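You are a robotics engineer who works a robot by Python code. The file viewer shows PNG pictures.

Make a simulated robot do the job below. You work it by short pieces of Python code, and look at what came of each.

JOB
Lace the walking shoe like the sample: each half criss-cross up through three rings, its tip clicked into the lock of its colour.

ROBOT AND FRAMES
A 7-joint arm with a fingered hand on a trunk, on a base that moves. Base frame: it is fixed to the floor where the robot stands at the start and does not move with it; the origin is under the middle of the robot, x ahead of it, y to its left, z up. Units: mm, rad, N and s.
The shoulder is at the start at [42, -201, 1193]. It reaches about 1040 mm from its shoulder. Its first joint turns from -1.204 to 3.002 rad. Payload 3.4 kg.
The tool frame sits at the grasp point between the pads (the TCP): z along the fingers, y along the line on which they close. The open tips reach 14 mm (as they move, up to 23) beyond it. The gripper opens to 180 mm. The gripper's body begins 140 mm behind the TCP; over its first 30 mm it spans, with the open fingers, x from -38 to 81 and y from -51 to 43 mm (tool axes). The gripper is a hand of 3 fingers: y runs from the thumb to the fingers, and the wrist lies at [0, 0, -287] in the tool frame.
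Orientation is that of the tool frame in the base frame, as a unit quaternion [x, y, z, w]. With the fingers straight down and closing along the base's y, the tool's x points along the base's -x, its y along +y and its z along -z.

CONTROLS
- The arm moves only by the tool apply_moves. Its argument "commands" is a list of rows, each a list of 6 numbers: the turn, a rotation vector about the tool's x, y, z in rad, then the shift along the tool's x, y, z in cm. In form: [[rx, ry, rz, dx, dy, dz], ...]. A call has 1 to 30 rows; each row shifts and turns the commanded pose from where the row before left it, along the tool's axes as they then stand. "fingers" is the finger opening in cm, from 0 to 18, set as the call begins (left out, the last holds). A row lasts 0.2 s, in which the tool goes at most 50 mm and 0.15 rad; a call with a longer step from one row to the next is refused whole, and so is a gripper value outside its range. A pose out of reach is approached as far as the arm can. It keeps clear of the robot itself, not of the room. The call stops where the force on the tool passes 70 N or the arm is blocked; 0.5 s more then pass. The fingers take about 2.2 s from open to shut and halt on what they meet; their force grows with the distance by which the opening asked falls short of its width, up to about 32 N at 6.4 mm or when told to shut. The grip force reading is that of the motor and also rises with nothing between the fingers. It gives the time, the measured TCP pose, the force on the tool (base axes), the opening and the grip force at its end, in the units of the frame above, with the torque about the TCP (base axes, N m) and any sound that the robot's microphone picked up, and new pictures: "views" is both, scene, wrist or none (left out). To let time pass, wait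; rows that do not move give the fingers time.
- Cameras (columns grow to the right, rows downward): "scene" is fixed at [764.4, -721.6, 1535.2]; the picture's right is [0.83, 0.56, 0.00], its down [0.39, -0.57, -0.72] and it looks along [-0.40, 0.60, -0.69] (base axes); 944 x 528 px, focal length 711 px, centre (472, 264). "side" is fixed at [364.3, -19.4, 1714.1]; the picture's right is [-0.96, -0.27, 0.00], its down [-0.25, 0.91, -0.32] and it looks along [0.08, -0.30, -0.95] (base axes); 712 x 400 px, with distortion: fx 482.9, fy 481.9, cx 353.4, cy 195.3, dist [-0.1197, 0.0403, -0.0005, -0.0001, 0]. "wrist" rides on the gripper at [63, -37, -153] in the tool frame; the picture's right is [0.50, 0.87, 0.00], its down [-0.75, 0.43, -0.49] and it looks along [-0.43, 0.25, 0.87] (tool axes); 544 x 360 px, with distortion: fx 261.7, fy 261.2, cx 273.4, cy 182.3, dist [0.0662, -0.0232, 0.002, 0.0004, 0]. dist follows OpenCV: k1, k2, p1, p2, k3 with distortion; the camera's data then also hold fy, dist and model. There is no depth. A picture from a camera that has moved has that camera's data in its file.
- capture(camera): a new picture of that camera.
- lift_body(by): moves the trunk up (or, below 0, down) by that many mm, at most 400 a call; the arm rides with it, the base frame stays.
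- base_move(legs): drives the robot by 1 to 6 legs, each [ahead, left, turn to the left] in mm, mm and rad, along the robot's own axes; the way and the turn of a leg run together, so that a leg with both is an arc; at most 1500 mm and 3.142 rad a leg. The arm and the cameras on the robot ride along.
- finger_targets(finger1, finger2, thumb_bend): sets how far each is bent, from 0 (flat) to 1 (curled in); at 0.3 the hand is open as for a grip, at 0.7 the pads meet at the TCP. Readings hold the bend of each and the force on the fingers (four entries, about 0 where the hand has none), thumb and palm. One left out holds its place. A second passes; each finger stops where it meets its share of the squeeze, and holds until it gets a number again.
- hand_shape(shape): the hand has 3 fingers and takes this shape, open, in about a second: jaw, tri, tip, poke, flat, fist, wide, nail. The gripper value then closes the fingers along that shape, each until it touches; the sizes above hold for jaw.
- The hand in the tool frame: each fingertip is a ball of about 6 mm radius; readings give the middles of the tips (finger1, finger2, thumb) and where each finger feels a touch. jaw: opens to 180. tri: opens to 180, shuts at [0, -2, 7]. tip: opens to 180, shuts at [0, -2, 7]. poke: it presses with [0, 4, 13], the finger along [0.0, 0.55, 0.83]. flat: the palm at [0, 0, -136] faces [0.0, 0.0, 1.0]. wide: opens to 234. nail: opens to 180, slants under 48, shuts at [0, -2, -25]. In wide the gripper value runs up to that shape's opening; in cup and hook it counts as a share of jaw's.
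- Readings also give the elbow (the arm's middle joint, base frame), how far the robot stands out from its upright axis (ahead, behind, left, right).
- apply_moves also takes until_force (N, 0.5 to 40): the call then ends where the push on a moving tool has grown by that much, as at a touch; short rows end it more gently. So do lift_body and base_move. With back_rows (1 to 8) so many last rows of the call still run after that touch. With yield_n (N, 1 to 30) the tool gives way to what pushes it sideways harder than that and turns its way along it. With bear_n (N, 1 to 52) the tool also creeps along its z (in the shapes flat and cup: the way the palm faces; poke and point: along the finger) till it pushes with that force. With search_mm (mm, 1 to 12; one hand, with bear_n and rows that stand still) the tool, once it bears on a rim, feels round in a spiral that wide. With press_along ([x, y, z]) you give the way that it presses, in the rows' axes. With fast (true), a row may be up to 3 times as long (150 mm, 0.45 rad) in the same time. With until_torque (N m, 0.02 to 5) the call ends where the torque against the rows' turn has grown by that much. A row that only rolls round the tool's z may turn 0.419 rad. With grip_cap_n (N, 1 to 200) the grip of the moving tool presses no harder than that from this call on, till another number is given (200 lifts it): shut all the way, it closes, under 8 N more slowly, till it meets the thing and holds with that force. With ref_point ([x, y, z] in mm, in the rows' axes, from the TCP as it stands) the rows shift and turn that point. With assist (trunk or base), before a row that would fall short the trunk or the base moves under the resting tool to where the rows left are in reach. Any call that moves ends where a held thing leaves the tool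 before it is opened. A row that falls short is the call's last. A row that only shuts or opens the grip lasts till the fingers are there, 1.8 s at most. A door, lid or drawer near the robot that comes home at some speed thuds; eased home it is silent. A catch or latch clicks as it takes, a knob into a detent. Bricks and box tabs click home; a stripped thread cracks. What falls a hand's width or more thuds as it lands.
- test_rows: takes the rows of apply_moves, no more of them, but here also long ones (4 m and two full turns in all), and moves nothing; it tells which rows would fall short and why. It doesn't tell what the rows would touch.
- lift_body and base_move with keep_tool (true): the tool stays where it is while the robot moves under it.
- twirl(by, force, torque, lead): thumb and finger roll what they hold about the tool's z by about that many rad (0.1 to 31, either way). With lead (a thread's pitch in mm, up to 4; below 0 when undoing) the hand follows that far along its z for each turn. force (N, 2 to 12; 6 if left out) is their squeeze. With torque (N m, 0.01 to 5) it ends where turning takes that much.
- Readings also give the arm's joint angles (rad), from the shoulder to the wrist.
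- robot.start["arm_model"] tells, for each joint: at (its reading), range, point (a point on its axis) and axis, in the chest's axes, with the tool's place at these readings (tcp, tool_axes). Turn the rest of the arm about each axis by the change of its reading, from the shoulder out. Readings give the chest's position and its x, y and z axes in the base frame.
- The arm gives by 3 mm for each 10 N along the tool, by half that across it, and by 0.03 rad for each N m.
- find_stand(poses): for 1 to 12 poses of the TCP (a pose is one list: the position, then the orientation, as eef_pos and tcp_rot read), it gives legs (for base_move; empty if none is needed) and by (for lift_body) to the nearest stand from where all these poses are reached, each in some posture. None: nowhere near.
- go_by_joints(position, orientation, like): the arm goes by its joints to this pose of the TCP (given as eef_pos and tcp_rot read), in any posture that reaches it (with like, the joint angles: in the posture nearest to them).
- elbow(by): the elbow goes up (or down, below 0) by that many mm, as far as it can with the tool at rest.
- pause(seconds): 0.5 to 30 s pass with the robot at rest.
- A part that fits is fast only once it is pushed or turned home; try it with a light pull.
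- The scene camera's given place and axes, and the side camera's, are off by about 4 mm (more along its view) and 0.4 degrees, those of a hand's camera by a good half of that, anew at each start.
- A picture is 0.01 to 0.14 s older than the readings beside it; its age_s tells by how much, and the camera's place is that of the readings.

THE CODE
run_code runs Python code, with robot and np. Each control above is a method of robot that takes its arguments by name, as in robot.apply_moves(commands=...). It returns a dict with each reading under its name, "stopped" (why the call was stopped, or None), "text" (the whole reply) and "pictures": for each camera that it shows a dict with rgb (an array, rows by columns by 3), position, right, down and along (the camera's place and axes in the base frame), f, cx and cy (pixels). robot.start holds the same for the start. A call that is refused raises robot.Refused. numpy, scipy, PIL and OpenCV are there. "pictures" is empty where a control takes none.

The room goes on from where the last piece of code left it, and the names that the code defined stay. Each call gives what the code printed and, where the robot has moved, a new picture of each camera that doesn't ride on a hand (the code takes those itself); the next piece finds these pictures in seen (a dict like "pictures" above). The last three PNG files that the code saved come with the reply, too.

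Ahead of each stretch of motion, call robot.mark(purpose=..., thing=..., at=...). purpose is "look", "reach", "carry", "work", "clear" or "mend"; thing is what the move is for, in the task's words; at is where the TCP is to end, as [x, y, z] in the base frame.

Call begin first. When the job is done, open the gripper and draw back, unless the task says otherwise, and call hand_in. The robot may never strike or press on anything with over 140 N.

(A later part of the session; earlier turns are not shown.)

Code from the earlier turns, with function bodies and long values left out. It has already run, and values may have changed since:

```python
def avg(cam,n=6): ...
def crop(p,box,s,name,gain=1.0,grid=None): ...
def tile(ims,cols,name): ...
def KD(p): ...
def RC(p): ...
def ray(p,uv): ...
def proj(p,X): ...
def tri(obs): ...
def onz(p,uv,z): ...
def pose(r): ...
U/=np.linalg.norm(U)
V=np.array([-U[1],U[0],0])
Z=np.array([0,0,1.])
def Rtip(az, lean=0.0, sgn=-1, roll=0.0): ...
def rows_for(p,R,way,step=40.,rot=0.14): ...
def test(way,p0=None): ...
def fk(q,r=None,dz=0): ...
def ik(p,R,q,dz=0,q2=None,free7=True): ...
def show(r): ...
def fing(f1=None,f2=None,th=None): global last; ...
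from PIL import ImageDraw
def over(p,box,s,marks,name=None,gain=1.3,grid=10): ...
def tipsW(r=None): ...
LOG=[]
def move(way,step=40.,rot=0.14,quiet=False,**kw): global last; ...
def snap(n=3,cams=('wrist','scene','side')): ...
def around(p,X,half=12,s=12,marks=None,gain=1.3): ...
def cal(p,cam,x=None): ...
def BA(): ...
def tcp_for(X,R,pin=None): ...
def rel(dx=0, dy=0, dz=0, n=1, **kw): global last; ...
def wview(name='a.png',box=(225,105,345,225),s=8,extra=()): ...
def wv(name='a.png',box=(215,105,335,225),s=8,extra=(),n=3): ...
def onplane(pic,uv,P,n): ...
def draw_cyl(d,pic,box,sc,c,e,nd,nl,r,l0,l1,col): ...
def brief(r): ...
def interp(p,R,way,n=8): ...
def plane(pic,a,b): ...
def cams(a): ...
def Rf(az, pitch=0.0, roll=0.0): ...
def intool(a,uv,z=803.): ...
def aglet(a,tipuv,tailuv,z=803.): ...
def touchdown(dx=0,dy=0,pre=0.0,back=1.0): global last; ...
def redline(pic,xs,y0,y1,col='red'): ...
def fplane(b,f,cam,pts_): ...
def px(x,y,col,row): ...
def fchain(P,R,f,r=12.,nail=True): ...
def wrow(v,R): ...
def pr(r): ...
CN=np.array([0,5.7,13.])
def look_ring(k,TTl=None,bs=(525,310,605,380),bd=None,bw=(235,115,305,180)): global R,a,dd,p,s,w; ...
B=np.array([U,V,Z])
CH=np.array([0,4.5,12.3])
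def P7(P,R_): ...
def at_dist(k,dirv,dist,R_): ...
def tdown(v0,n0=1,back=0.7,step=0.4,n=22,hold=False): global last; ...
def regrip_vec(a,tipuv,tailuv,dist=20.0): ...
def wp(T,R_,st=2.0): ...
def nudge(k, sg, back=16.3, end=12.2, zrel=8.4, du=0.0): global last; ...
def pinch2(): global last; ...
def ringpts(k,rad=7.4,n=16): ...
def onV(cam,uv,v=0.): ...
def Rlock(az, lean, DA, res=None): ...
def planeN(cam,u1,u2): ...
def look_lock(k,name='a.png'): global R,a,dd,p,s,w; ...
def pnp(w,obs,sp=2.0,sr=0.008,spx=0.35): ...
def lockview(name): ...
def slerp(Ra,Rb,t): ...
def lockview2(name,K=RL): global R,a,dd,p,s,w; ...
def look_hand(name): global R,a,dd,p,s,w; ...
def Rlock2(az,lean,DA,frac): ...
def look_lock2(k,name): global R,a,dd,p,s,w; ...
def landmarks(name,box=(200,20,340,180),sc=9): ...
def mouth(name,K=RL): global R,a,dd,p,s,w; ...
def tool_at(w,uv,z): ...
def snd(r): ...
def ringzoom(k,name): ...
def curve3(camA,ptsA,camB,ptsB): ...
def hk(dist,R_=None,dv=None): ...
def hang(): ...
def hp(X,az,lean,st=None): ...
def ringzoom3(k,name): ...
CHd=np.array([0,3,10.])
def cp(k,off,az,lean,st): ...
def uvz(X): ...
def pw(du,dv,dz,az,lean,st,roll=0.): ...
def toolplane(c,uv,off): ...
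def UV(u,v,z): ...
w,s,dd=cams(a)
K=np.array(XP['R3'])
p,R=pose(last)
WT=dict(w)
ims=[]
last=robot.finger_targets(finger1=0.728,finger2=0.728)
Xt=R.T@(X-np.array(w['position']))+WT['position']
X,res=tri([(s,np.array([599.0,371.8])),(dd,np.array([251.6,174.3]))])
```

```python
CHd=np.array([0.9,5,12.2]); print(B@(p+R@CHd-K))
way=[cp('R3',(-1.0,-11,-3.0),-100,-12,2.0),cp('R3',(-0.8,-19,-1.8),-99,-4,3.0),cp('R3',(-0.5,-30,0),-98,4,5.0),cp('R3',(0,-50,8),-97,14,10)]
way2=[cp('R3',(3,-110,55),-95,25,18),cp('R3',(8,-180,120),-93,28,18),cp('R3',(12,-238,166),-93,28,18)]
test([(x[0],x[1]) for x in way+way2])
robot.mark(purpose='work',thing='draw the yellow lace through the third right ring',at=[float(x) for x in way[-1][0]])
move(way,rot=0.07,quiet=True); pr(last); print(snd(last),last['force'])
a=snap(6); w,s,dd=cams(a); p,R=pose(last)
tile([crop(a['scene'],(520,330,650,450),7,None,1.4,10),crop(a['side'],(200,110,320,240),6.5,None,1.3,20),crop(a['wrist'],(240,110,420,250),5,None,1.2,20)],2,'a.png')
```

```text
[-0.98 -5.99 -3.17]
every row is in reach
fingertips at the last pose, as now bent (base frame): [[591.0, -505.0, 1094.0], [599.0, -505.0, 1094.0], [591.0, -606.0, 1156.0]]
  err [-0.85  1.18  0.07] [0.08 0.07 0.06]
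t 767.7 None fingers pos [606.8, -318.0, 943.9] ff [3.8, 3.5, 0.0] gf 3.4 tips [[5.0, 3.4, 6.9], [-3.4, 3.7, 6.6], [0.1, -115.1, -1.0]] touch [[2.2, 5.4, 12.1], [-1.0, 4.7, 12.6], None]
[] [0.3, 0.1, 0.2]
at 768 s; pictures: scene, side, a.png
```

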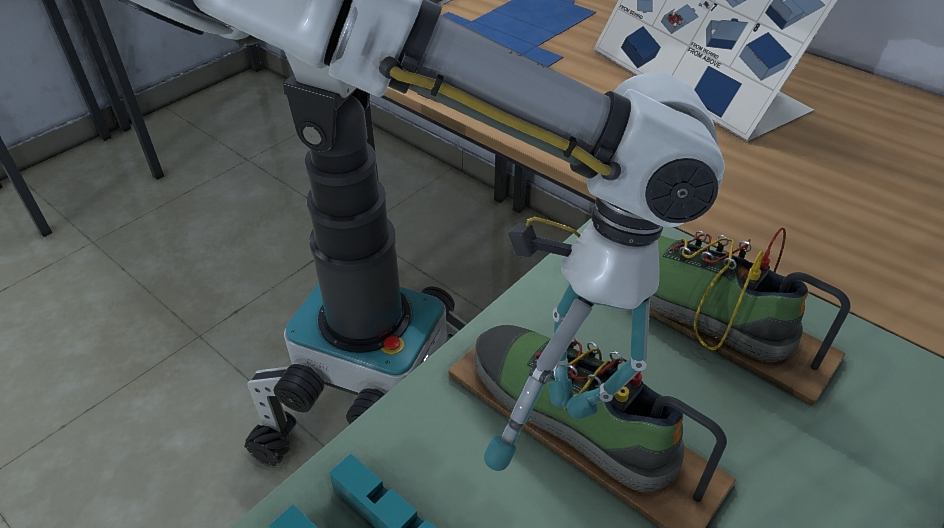

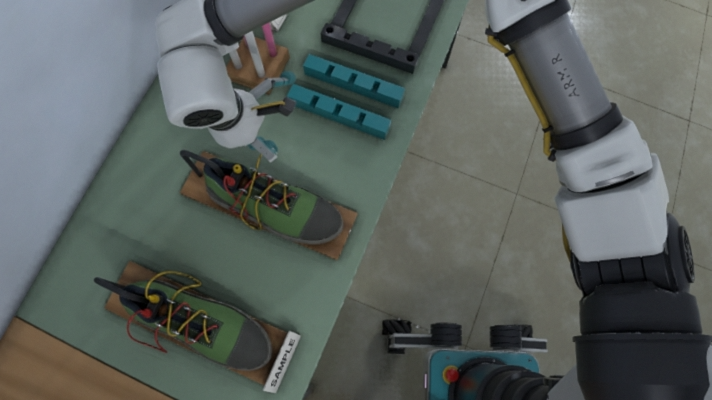

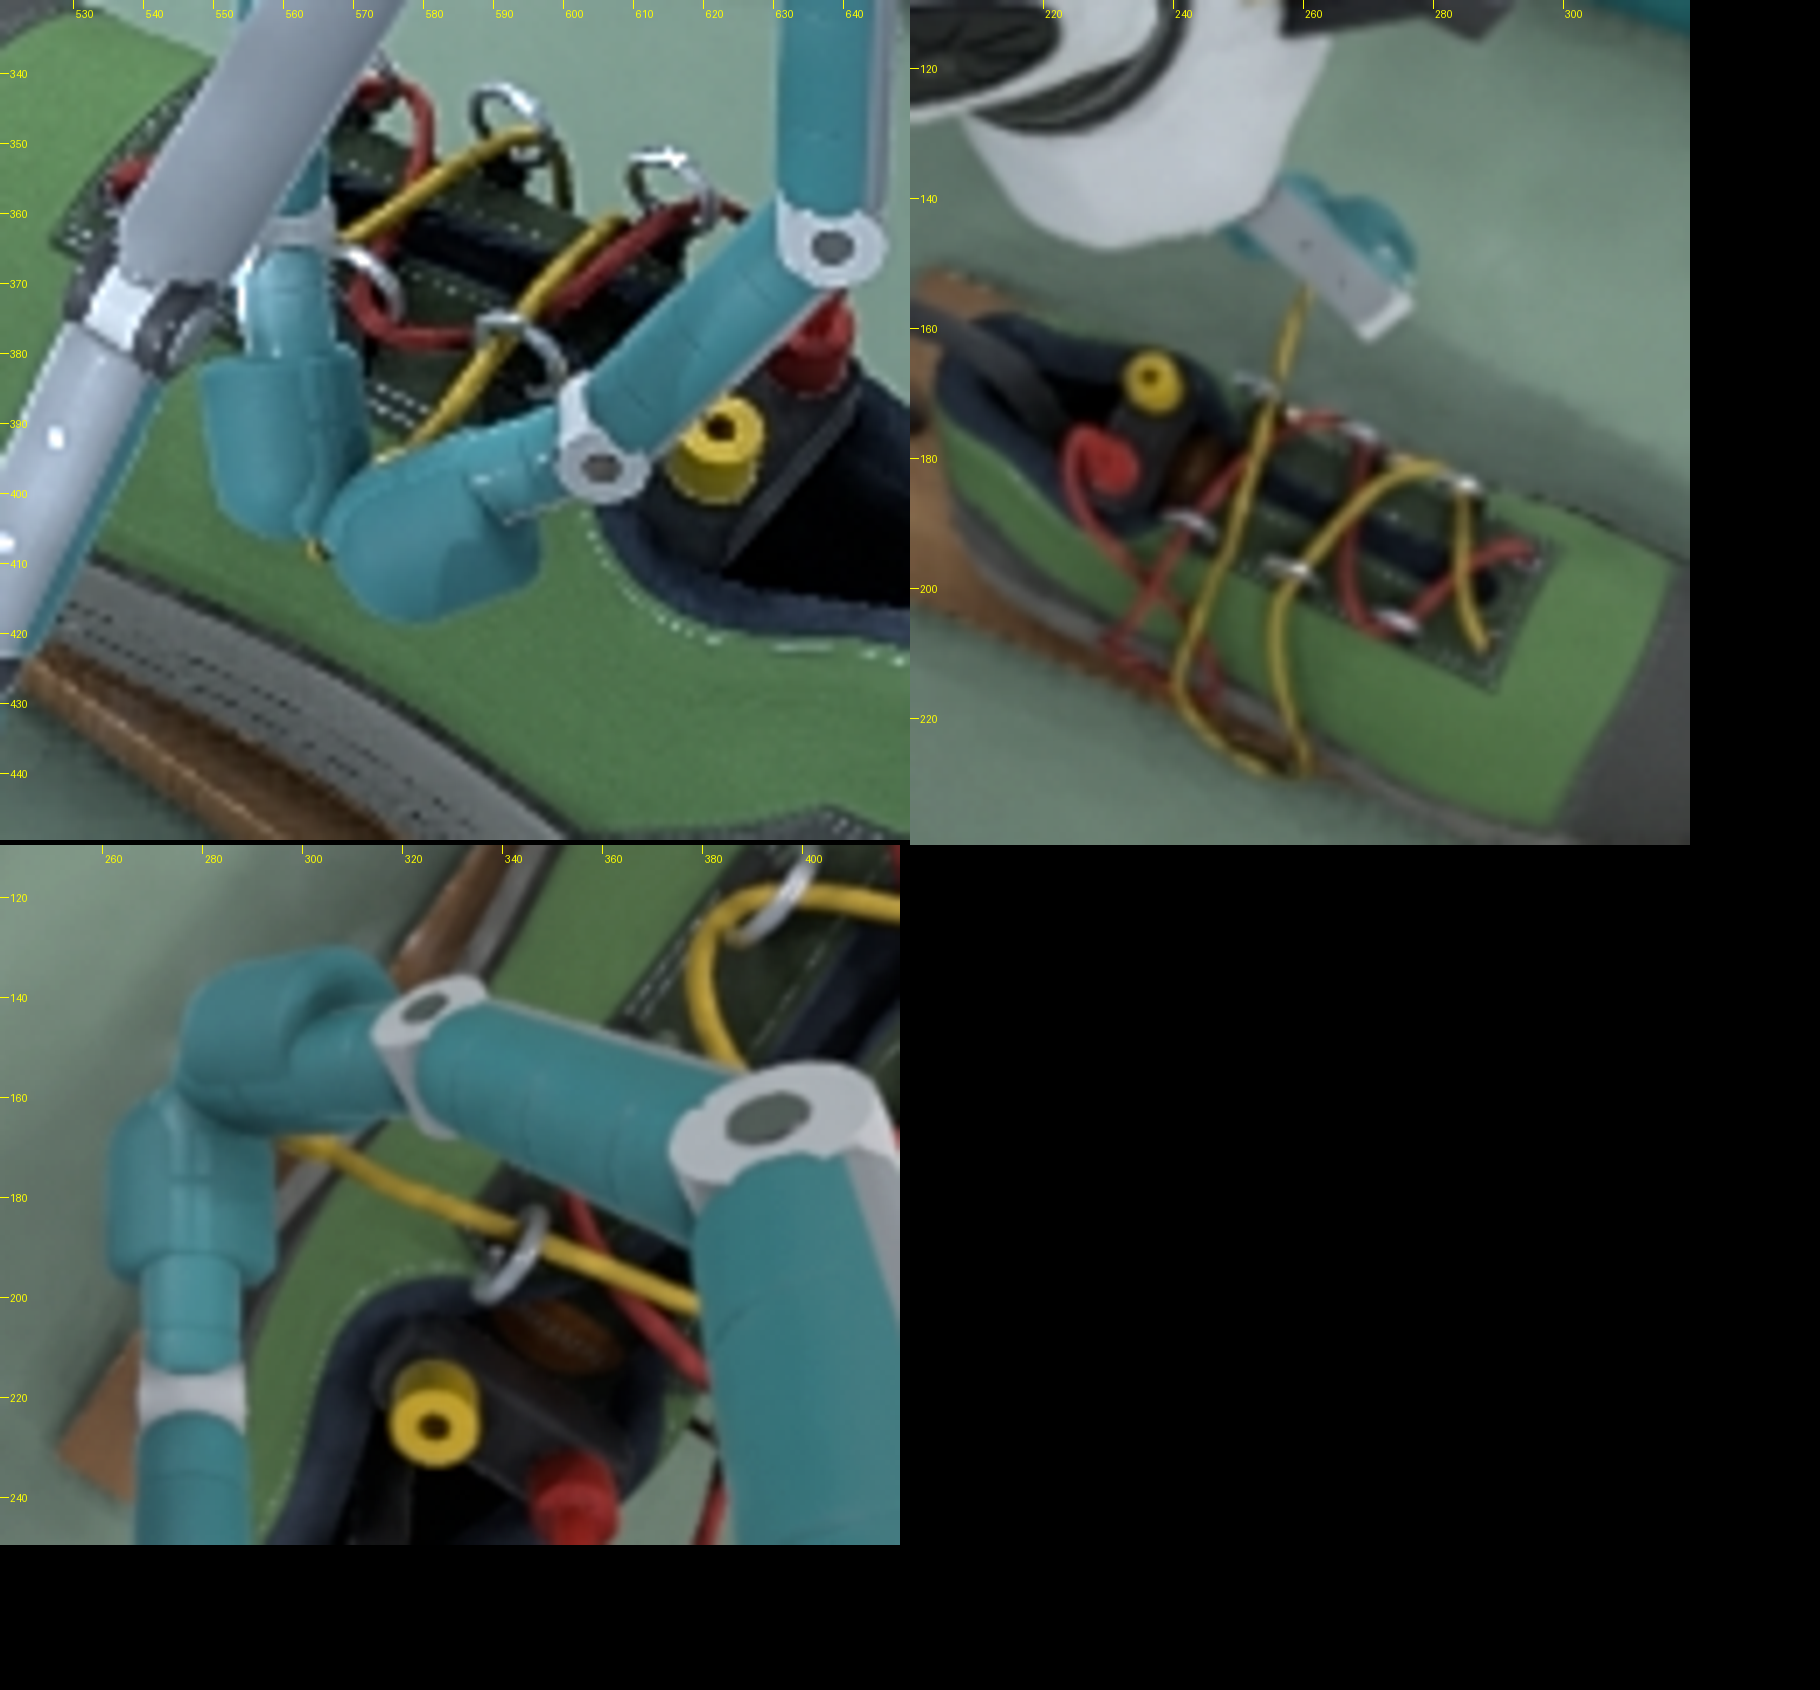

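```python
way=[cp('R3',(3,-110,50),-95,24,18),cp('R3',(8,-175,112),-93,28,18),cp('R3',(10,-205,140),-93,28,12)]
robot.mark(purpose='work',thing='pull the yellow lace snug',at=[float(x) for x in way[-1][0]])
move(way,rot=0.08,quiet=True); pr(last); print(snd(last),last['force'])
a=snap(6); w,s,dd=cams(a); p,R=pose(last); print(np.linalg.norm(p+R@CHd-K))
tile([crop(a['scene'],(520,330,650,450),7,None,1.4,10),crop(a['side'],(200,140,320,240),7.5,None,1.3,20)],2,'a.png')
crop(a['wrist'],(0,0,544,360),2.5,'b.png',1.2,50)
```

```text
err [ 1.22 -0.92 -0.2 ] [-0.02 -0.16 -0.03]
t 771.0 None fingers pos [600.1, -471.9, 1075.7] ff [3.8, 3.7, 0.0] gf 3.3 tips [[5.0, 3.4, 6.9], [-3.4, 3.7, 6.6], [0.1, -115.1, -1.0]] touch [[1.3, 4.6, 12.0], [-1.1, 3.9, 11.7], None]
[] [-0.5, -0.2, 0.7]
249.02107193293818
at 772 s; pictures: scene, side, a.png, b.png
```

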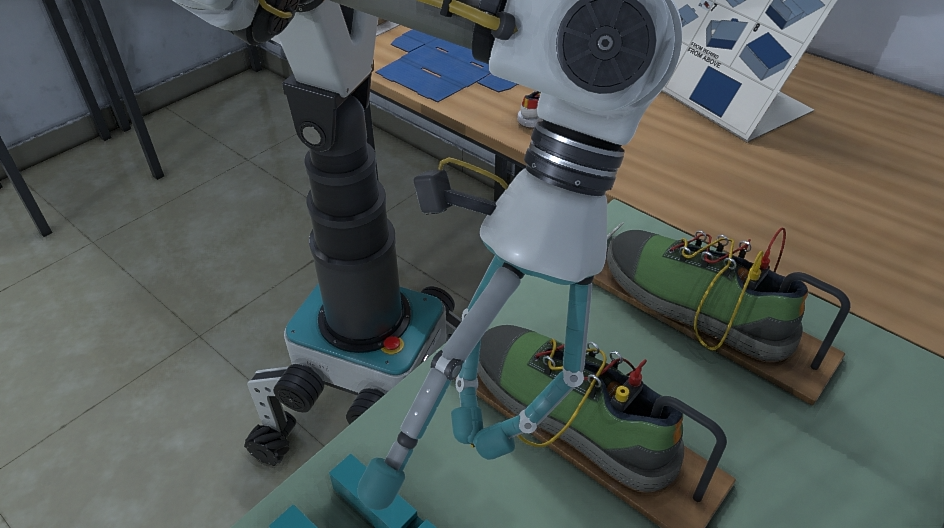

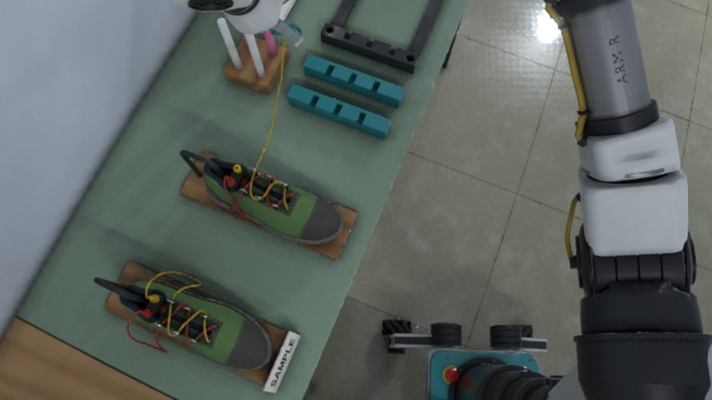

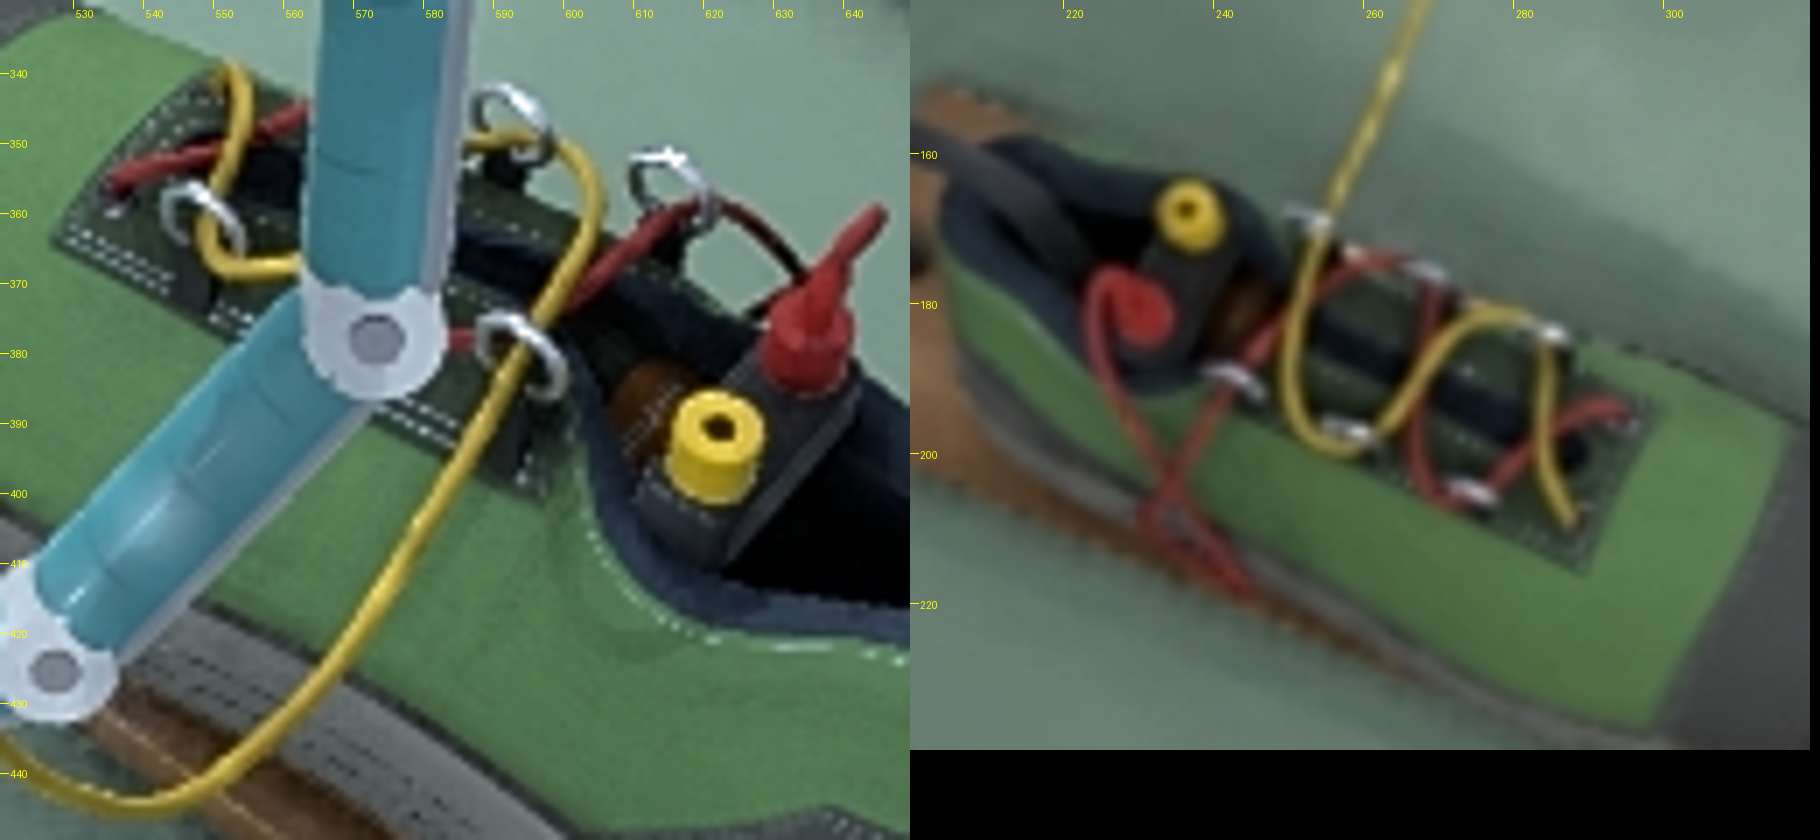

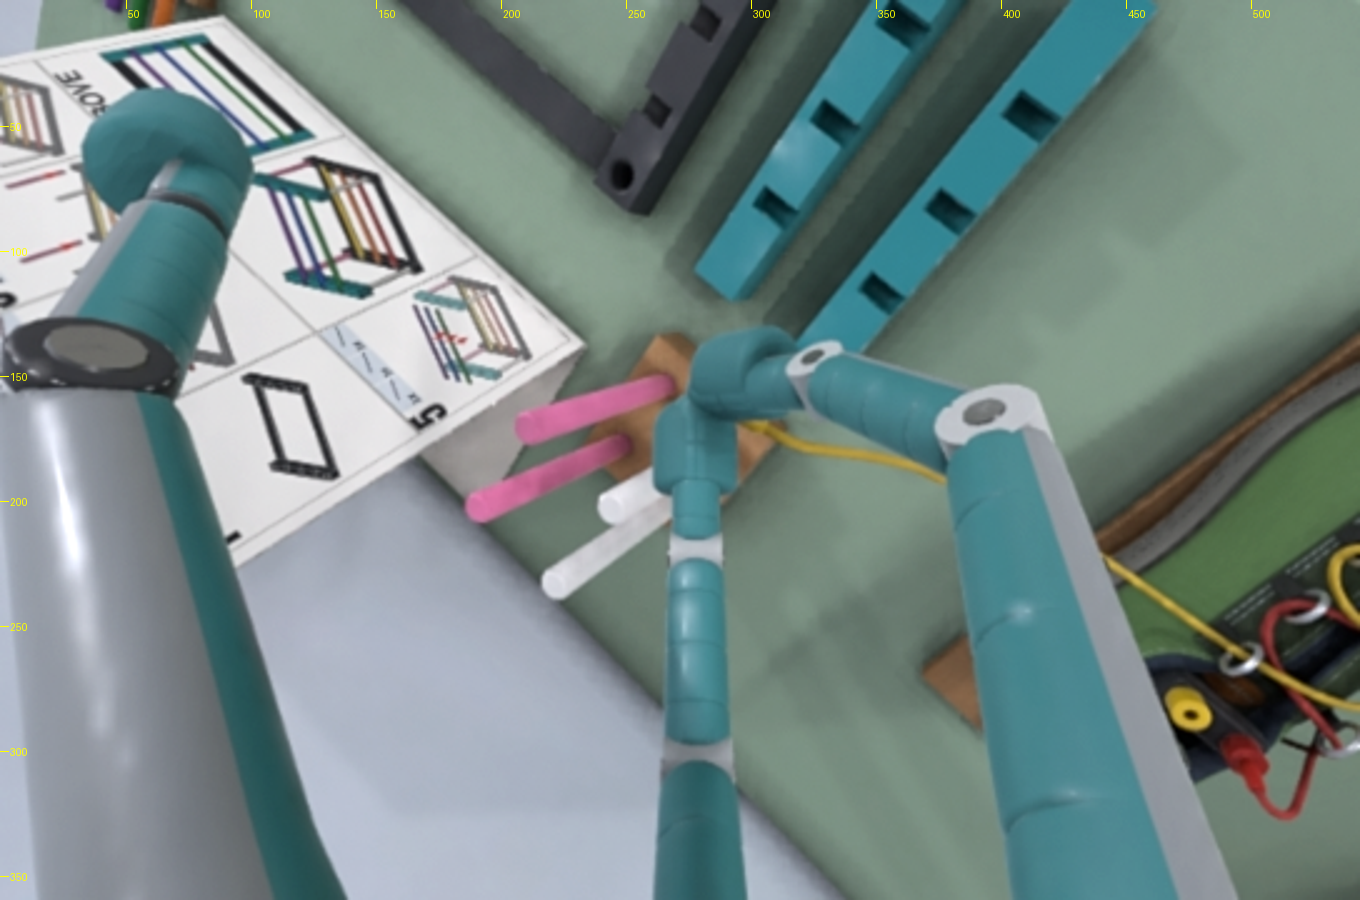

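```python
def bp(X,az,lean,st): R_=Rtip(az,lean); return (np.array(X,float)-R_@CHd,R_,st)
way=[bp((592,-425,1020),-55,18,22),bp((592,-397,962),-20,10,22),bp((612,-392,880),-10,8,22),bp((662,-388,828),-7,7,20),bp((705,-385,810),-7,7,14)]
test([(x[0],x[1]) for x in way])
robot.mark(purpose='carry',thing='yellow lace tip to the table for a new grip',at=[float(x) for x in way[-1][0]])
move(way,rot=0.11,quiet=True); pr(last); print(snd(last),last['force'])
tdown([0,0,-4.0],n0=2,back=1.6,hold=True)
a=snap(6); w,s,dd=cams(a); p,R=pose(last)
crop(a['wrist'],(200,80,400,260),6,'b.png',1.2,10)
```

```text
every row is in reach
fingertips at the last pose, as now bent (base frame): [[704.0, -389.0, 815.0], [705.0, -381.0, 815.0], [820.0, -399.0, 837.0]]
  err [-0.36  1.43 -0.32] [ 0.02 -0.07 -0.06]
t 777.9 None fingers pos [708.2, -383.1, 822.4] ff [3.8, 4.1, 0.0] gf 3.7 tips [[5.0, 3.4, 6.9], [-3.4, 3.7, 6.6], [0.1, -115.1, -1.0]] touch [[1.6, 5.2, 12.3], [0.5, 5.4, 11.7], None]
[] [0.1, 0.4, -0.1]
t 781.7 None fingers pos [707.9, -384.8, 816.3] ff [4.1, 4.2, 0.0] gf 4.1 tips [[3.7, 2.8, 7.2], [-3.4, 3.7, 6.6], [0.1, -115.1, -1.0]] touch [[2.2, 5.3, 11.8], [0.1, 4.6, 12.4], None]
['a touch in row 14; it went on from row 25']
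at 782 s; pictures: scene, side, b.png
```

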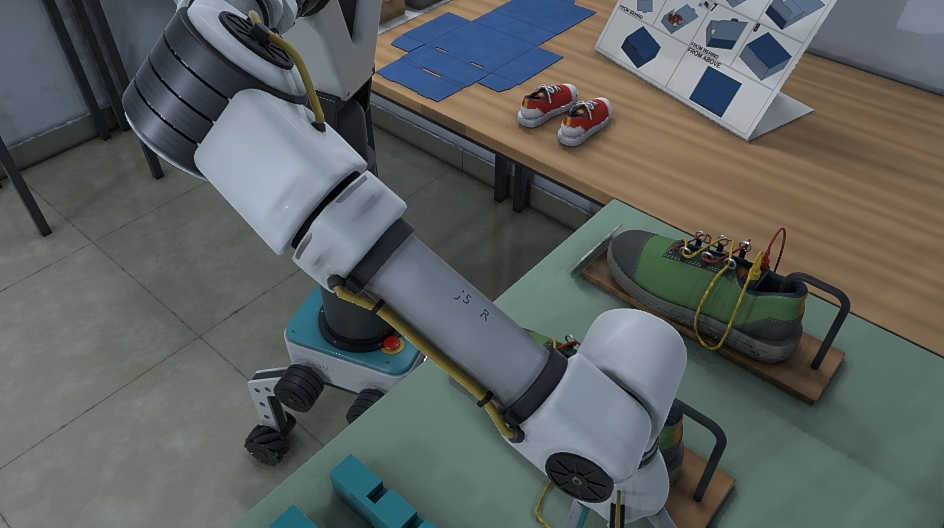

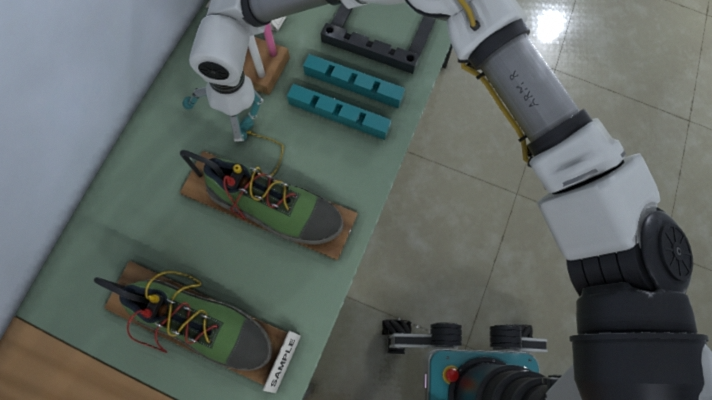

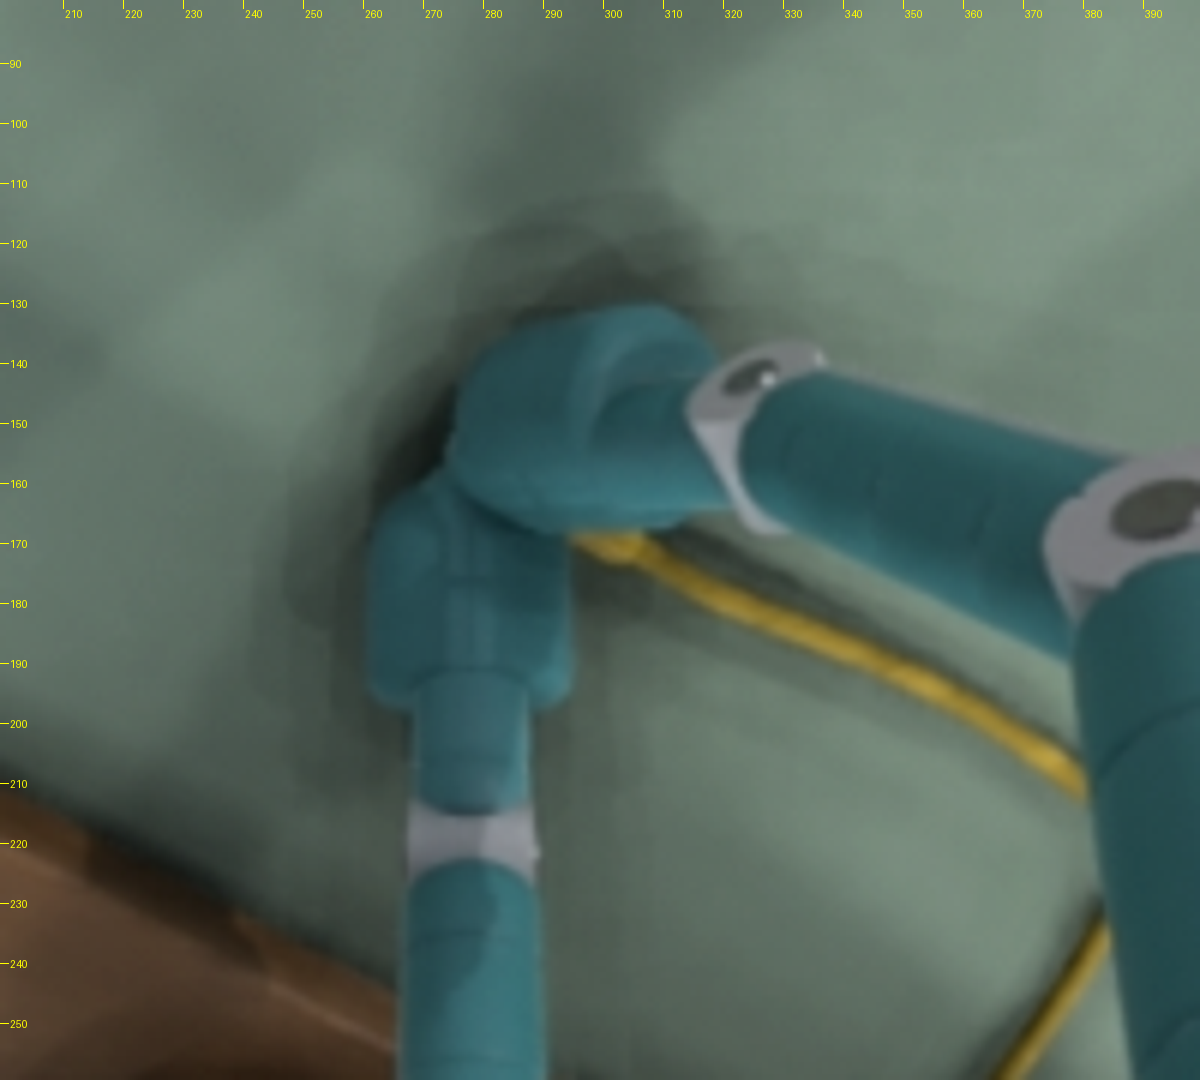

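```python
last=robot.finger_targets(finger1=0.684,finger2=0.684); pr(last)
p,R=pose(last); R1=Rtip(-7,9); P1=p+R@CN-U*13.0+Z*2.5-R1@CN
robot.mark(purpose='reach',thing='yellow lace tip by its tail',at=[float(x) for x in P1])
move([(p+Z*3-U*1,R,3.0),(P1,R1,5.0)],rot=0.05,quiet=True); pr(last)
a=snap(6); w,s,dd=cams(a); p,R=pose(last)
crop(a['wrist'],(230,120,320,190),12,'b.png',1.4,10)
```

```text
t 782.6 None fingers pos [708.0, -384.7, 816.4] ff [0.0, 0.0, 0.0] gf 0.0 tips [[8.4, 4.6, 6.5], [-9.0, 6.1, 6.3], [0.1, -115.1, -1.0]] touch None
  err [-0.04  0.14  1.07] [0.32 0.29 0.03]
t 784.0 None fingers pos [694.6, -382.9, 820.1] ff [0.1, 0.1, 0.0] gf 0.1 tips [[9.0, 3.8, 7.9], [-9.0, 6.2, 8.1], [0.1, -115.1, -1.0]] touch None
at 784 s; pictures: scene, side, b.png
```

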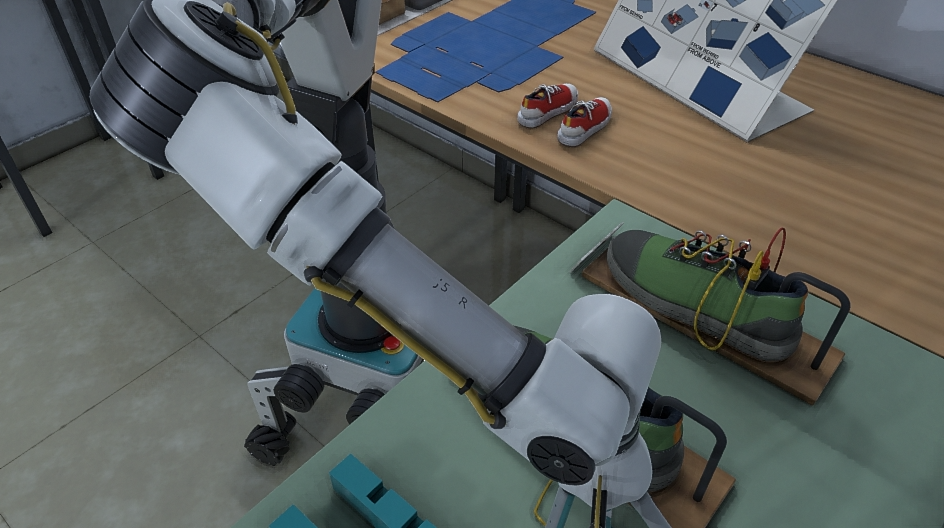

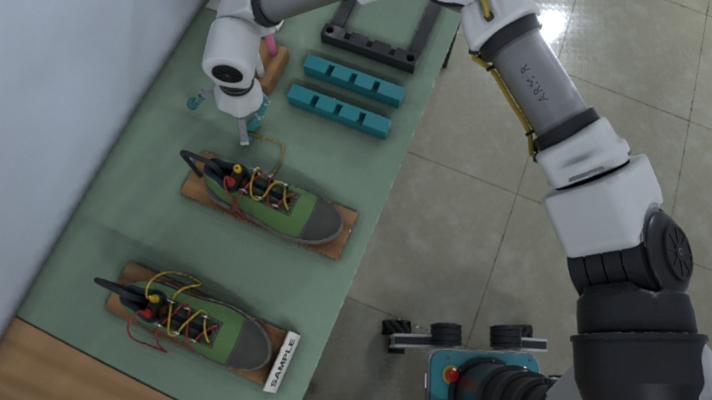

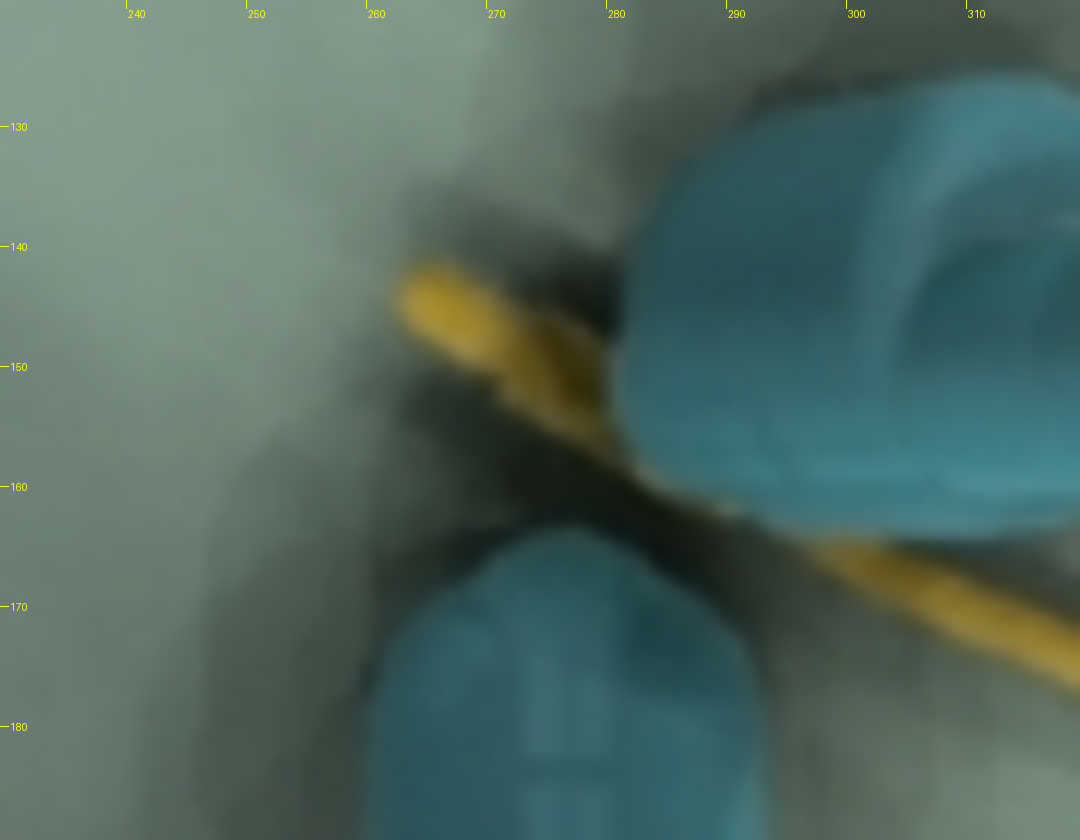

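```python
tdown(list(-U*4.5+V*0.3-Z*2.5),n0=2,back=0.3,n=14,hold=True)
a=snap(6); w,s,dd=cams(a); p,R=pose(last); print(last['force'])
crop(a['wrist'],(230,120,320,190),12,'b.png',1.4,10)
```

```text
t 786.6 None fingers pos [689.7, -381.9, 817.3] ff [0.0, 0.0, 0.1] gf 0.2 tips [[10.2, 5.1, 6.4], [-10.1, 4.9, 7.4], [0.1, -115.1, -1.0]] touch None
['a touch in row 9; it went on from row 17']
[-0.5, 1.0, 0.0]
at 787 s; pictures: scene, side, b.png
```

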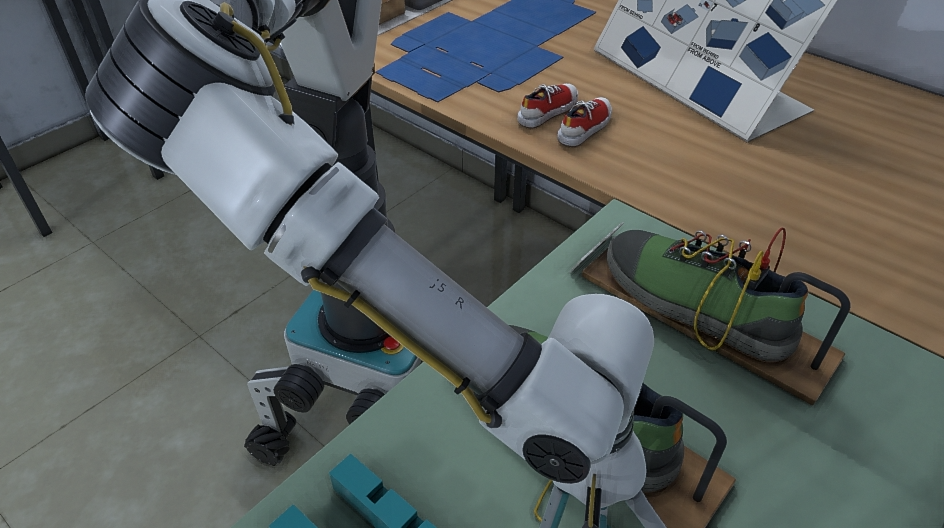

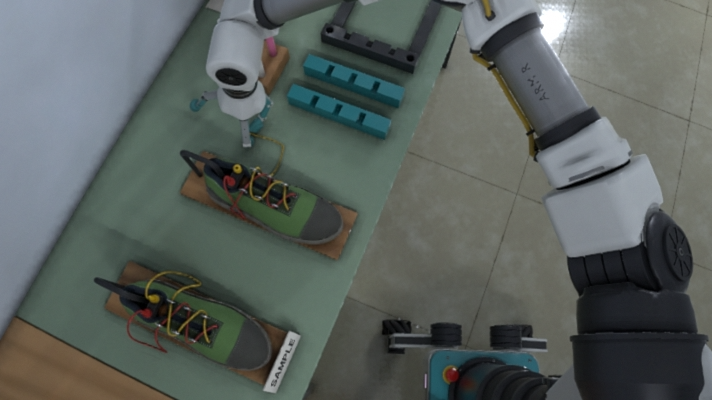

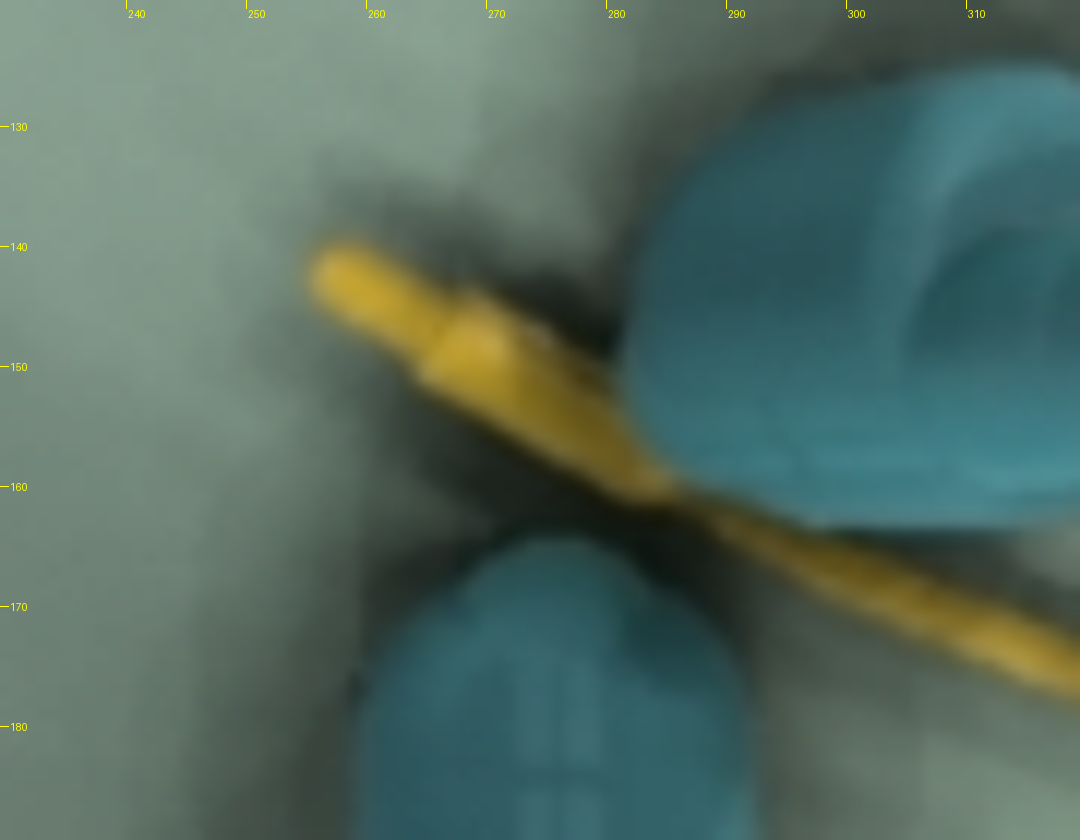

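```python
last=robot.apply_moves(commands=[wrow(-Z*0.3,R)]*3,until_force=1.2); pr(last); print(last['force'])
```

```text
t 787.4 None fingers pos [689.7, -381.8, 817.2] ff [0.1, 0.0, 0.0] gf 0.1 tips [[10.2, 5.1, 6.4], [-7.9, 5.5, 7.5], [0.1, -115.1, -1.0]] touch None
[0.6, 0.1, -0.5]
at 787 s; pictures: scene, side
```

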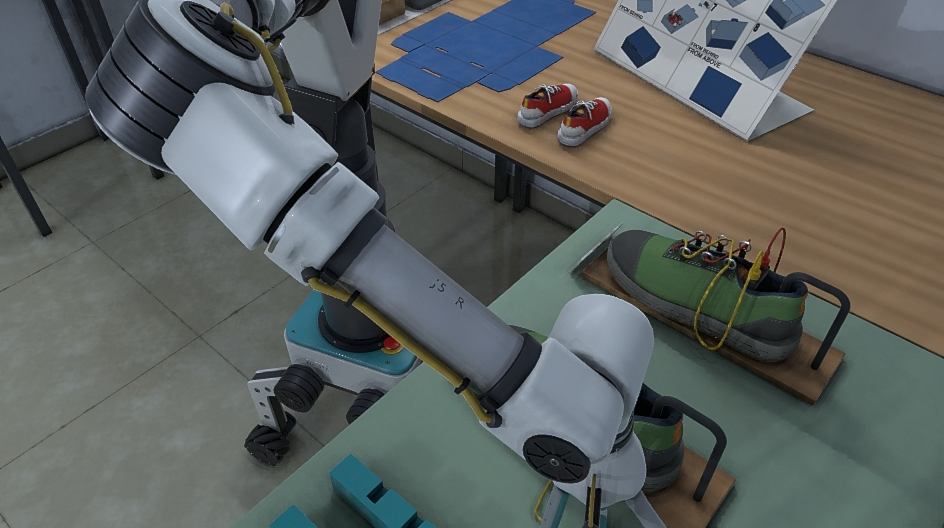

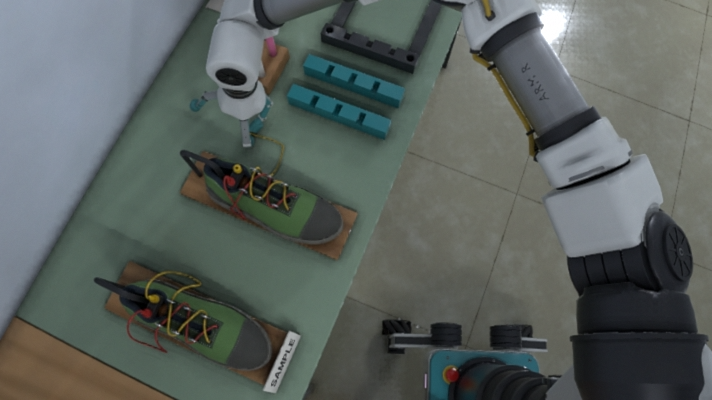

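```python
last=robot.apply_moves(commands=[wrow(-Z*0.4,R)]*10+[wrow(Z*0.3,R)],until_force=1.3,back_rows=1); pr(last); print(last['force'],[l for l in last['text'].split('\n') if 'touch in' in l])
a=snap(6); w,s,dd=cams(a); p,R=pose(last)
crop(a['wrist'],(230,120,320,190),12,'b.png',1.4,10)
```

```text
t 789.1 None fingers pos [689.3, -382.2, 816.9] ff [0.0, 0.0, 0.0] gf 0.2 tips [[10.4, 5.8, 7.5], [-10.0, 6.1, 6.9], [0.1, -115.1, -1.0]] touch None
[0.2, -0.1, 0.1] ['a touch in row 4; it went on from row 11']
at 789 s; pictures: scene, side, b.png
```

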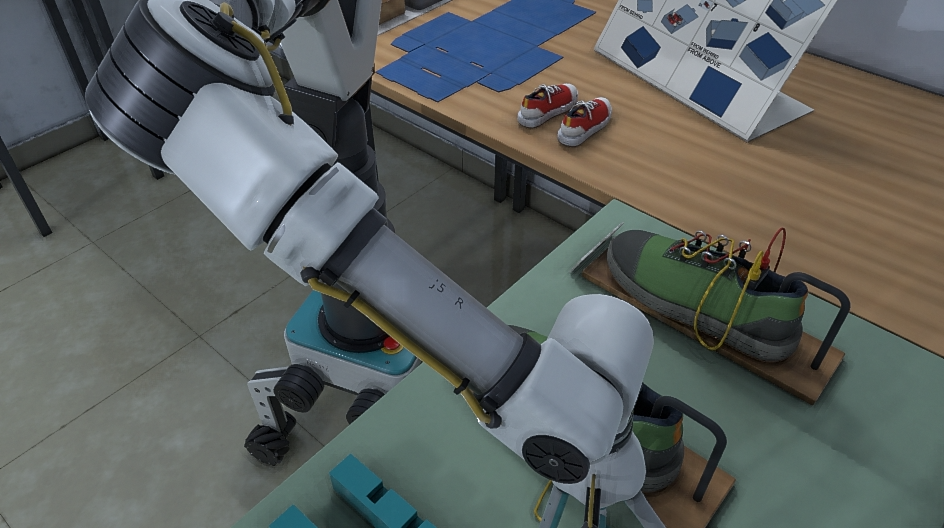

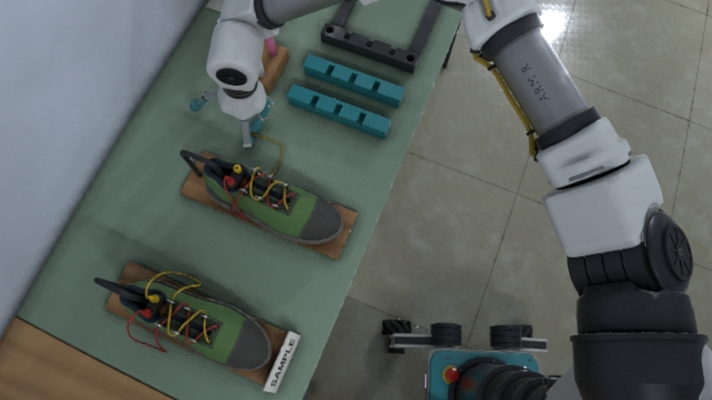

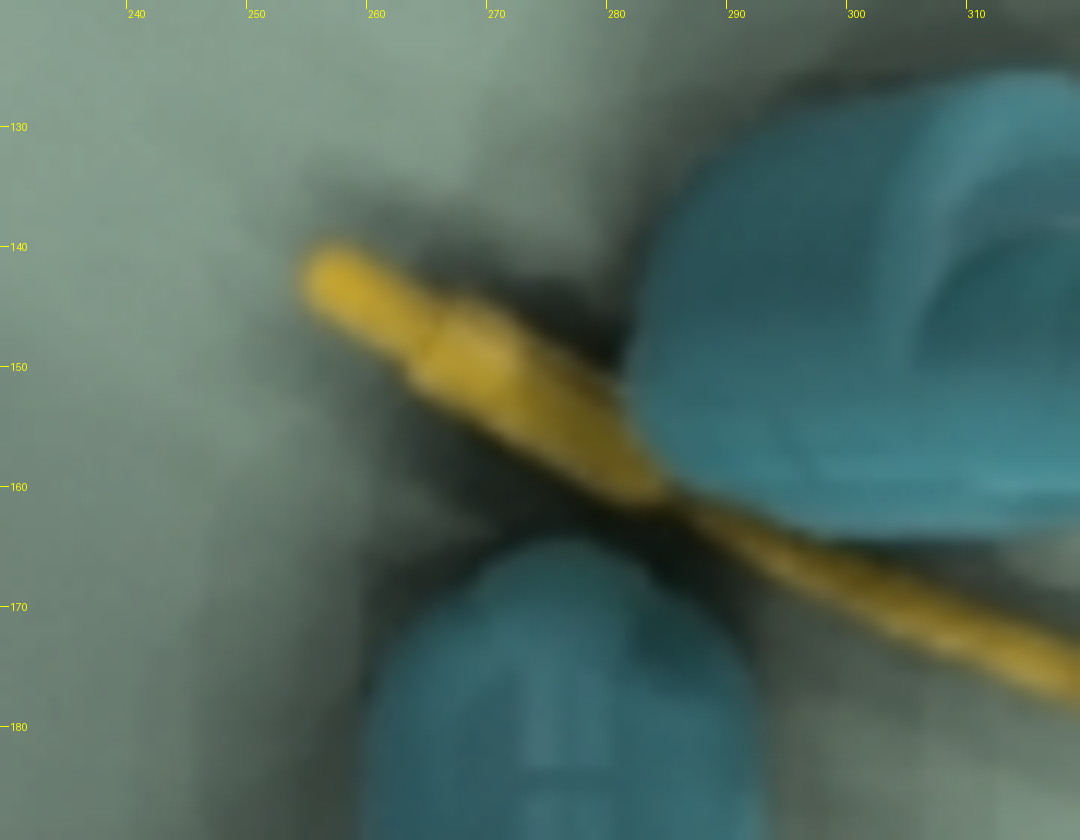

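```python
last=robot.apply_moves(commands=[wrow(-Z*0.35+U*0.5,R)]*2); pr(last); print(last['force'])
last=robot.finger_targets(finger1=0.70,finger2=0.70); pr(last); print(last['force'])
last=robot.finger_targets(finger1=0.727,finger2=0.727); pr(last); print(last['force'])
a=snap(6); w,s,dd=cams(a); p,R=pose(last)
crop(a['wrist'],(230,120,320,190),12,'b.png',1.4,10)
```

```text
t 790.1 None fingers pos [690.2, -382.1, 817.1] ff [1.5, 0.8, 0.0] gf 0.5 tips [[8.3, 4.9, 7.7], [-9.1, 4.3, 7.3], [0.1, -115.1, -1.0]] touch [[7.2, 8.8, 15.4], [-7.7, 8.3, 15.0], None]
[-1.0, 1.3, 3.5]
t 791.2 None fingers pos [690.6, -382.8, 816.2] ff [2.1, 1.6, 0.0] gf 2.1 tips [[5.0, 2.8, 7.5], [-5.9, 2.8, 7.8], [0.1, -115.1, -1.0]] touch [[1.7, 4.6, 10.7], [-2.1, 3.7, 11.1], None]
[-0.7, -0.2, 1.8]
t 792.1 None fingers pos [690.6, -382.6, 816.5] ff [3.2, 3.1, 0.0] gf 2.9 tips [[4.4, 2.2, 6.9], [-5.5, 1.8, 6.6], [0.1, -115.1, -1.0]] touch [[1.9, 2.6, 10.1], [-2.4, 3.7, 10.6], None]
[-0.3, 0.3, 1.9]
at 792 s; pictures: scene, side, b.png
```

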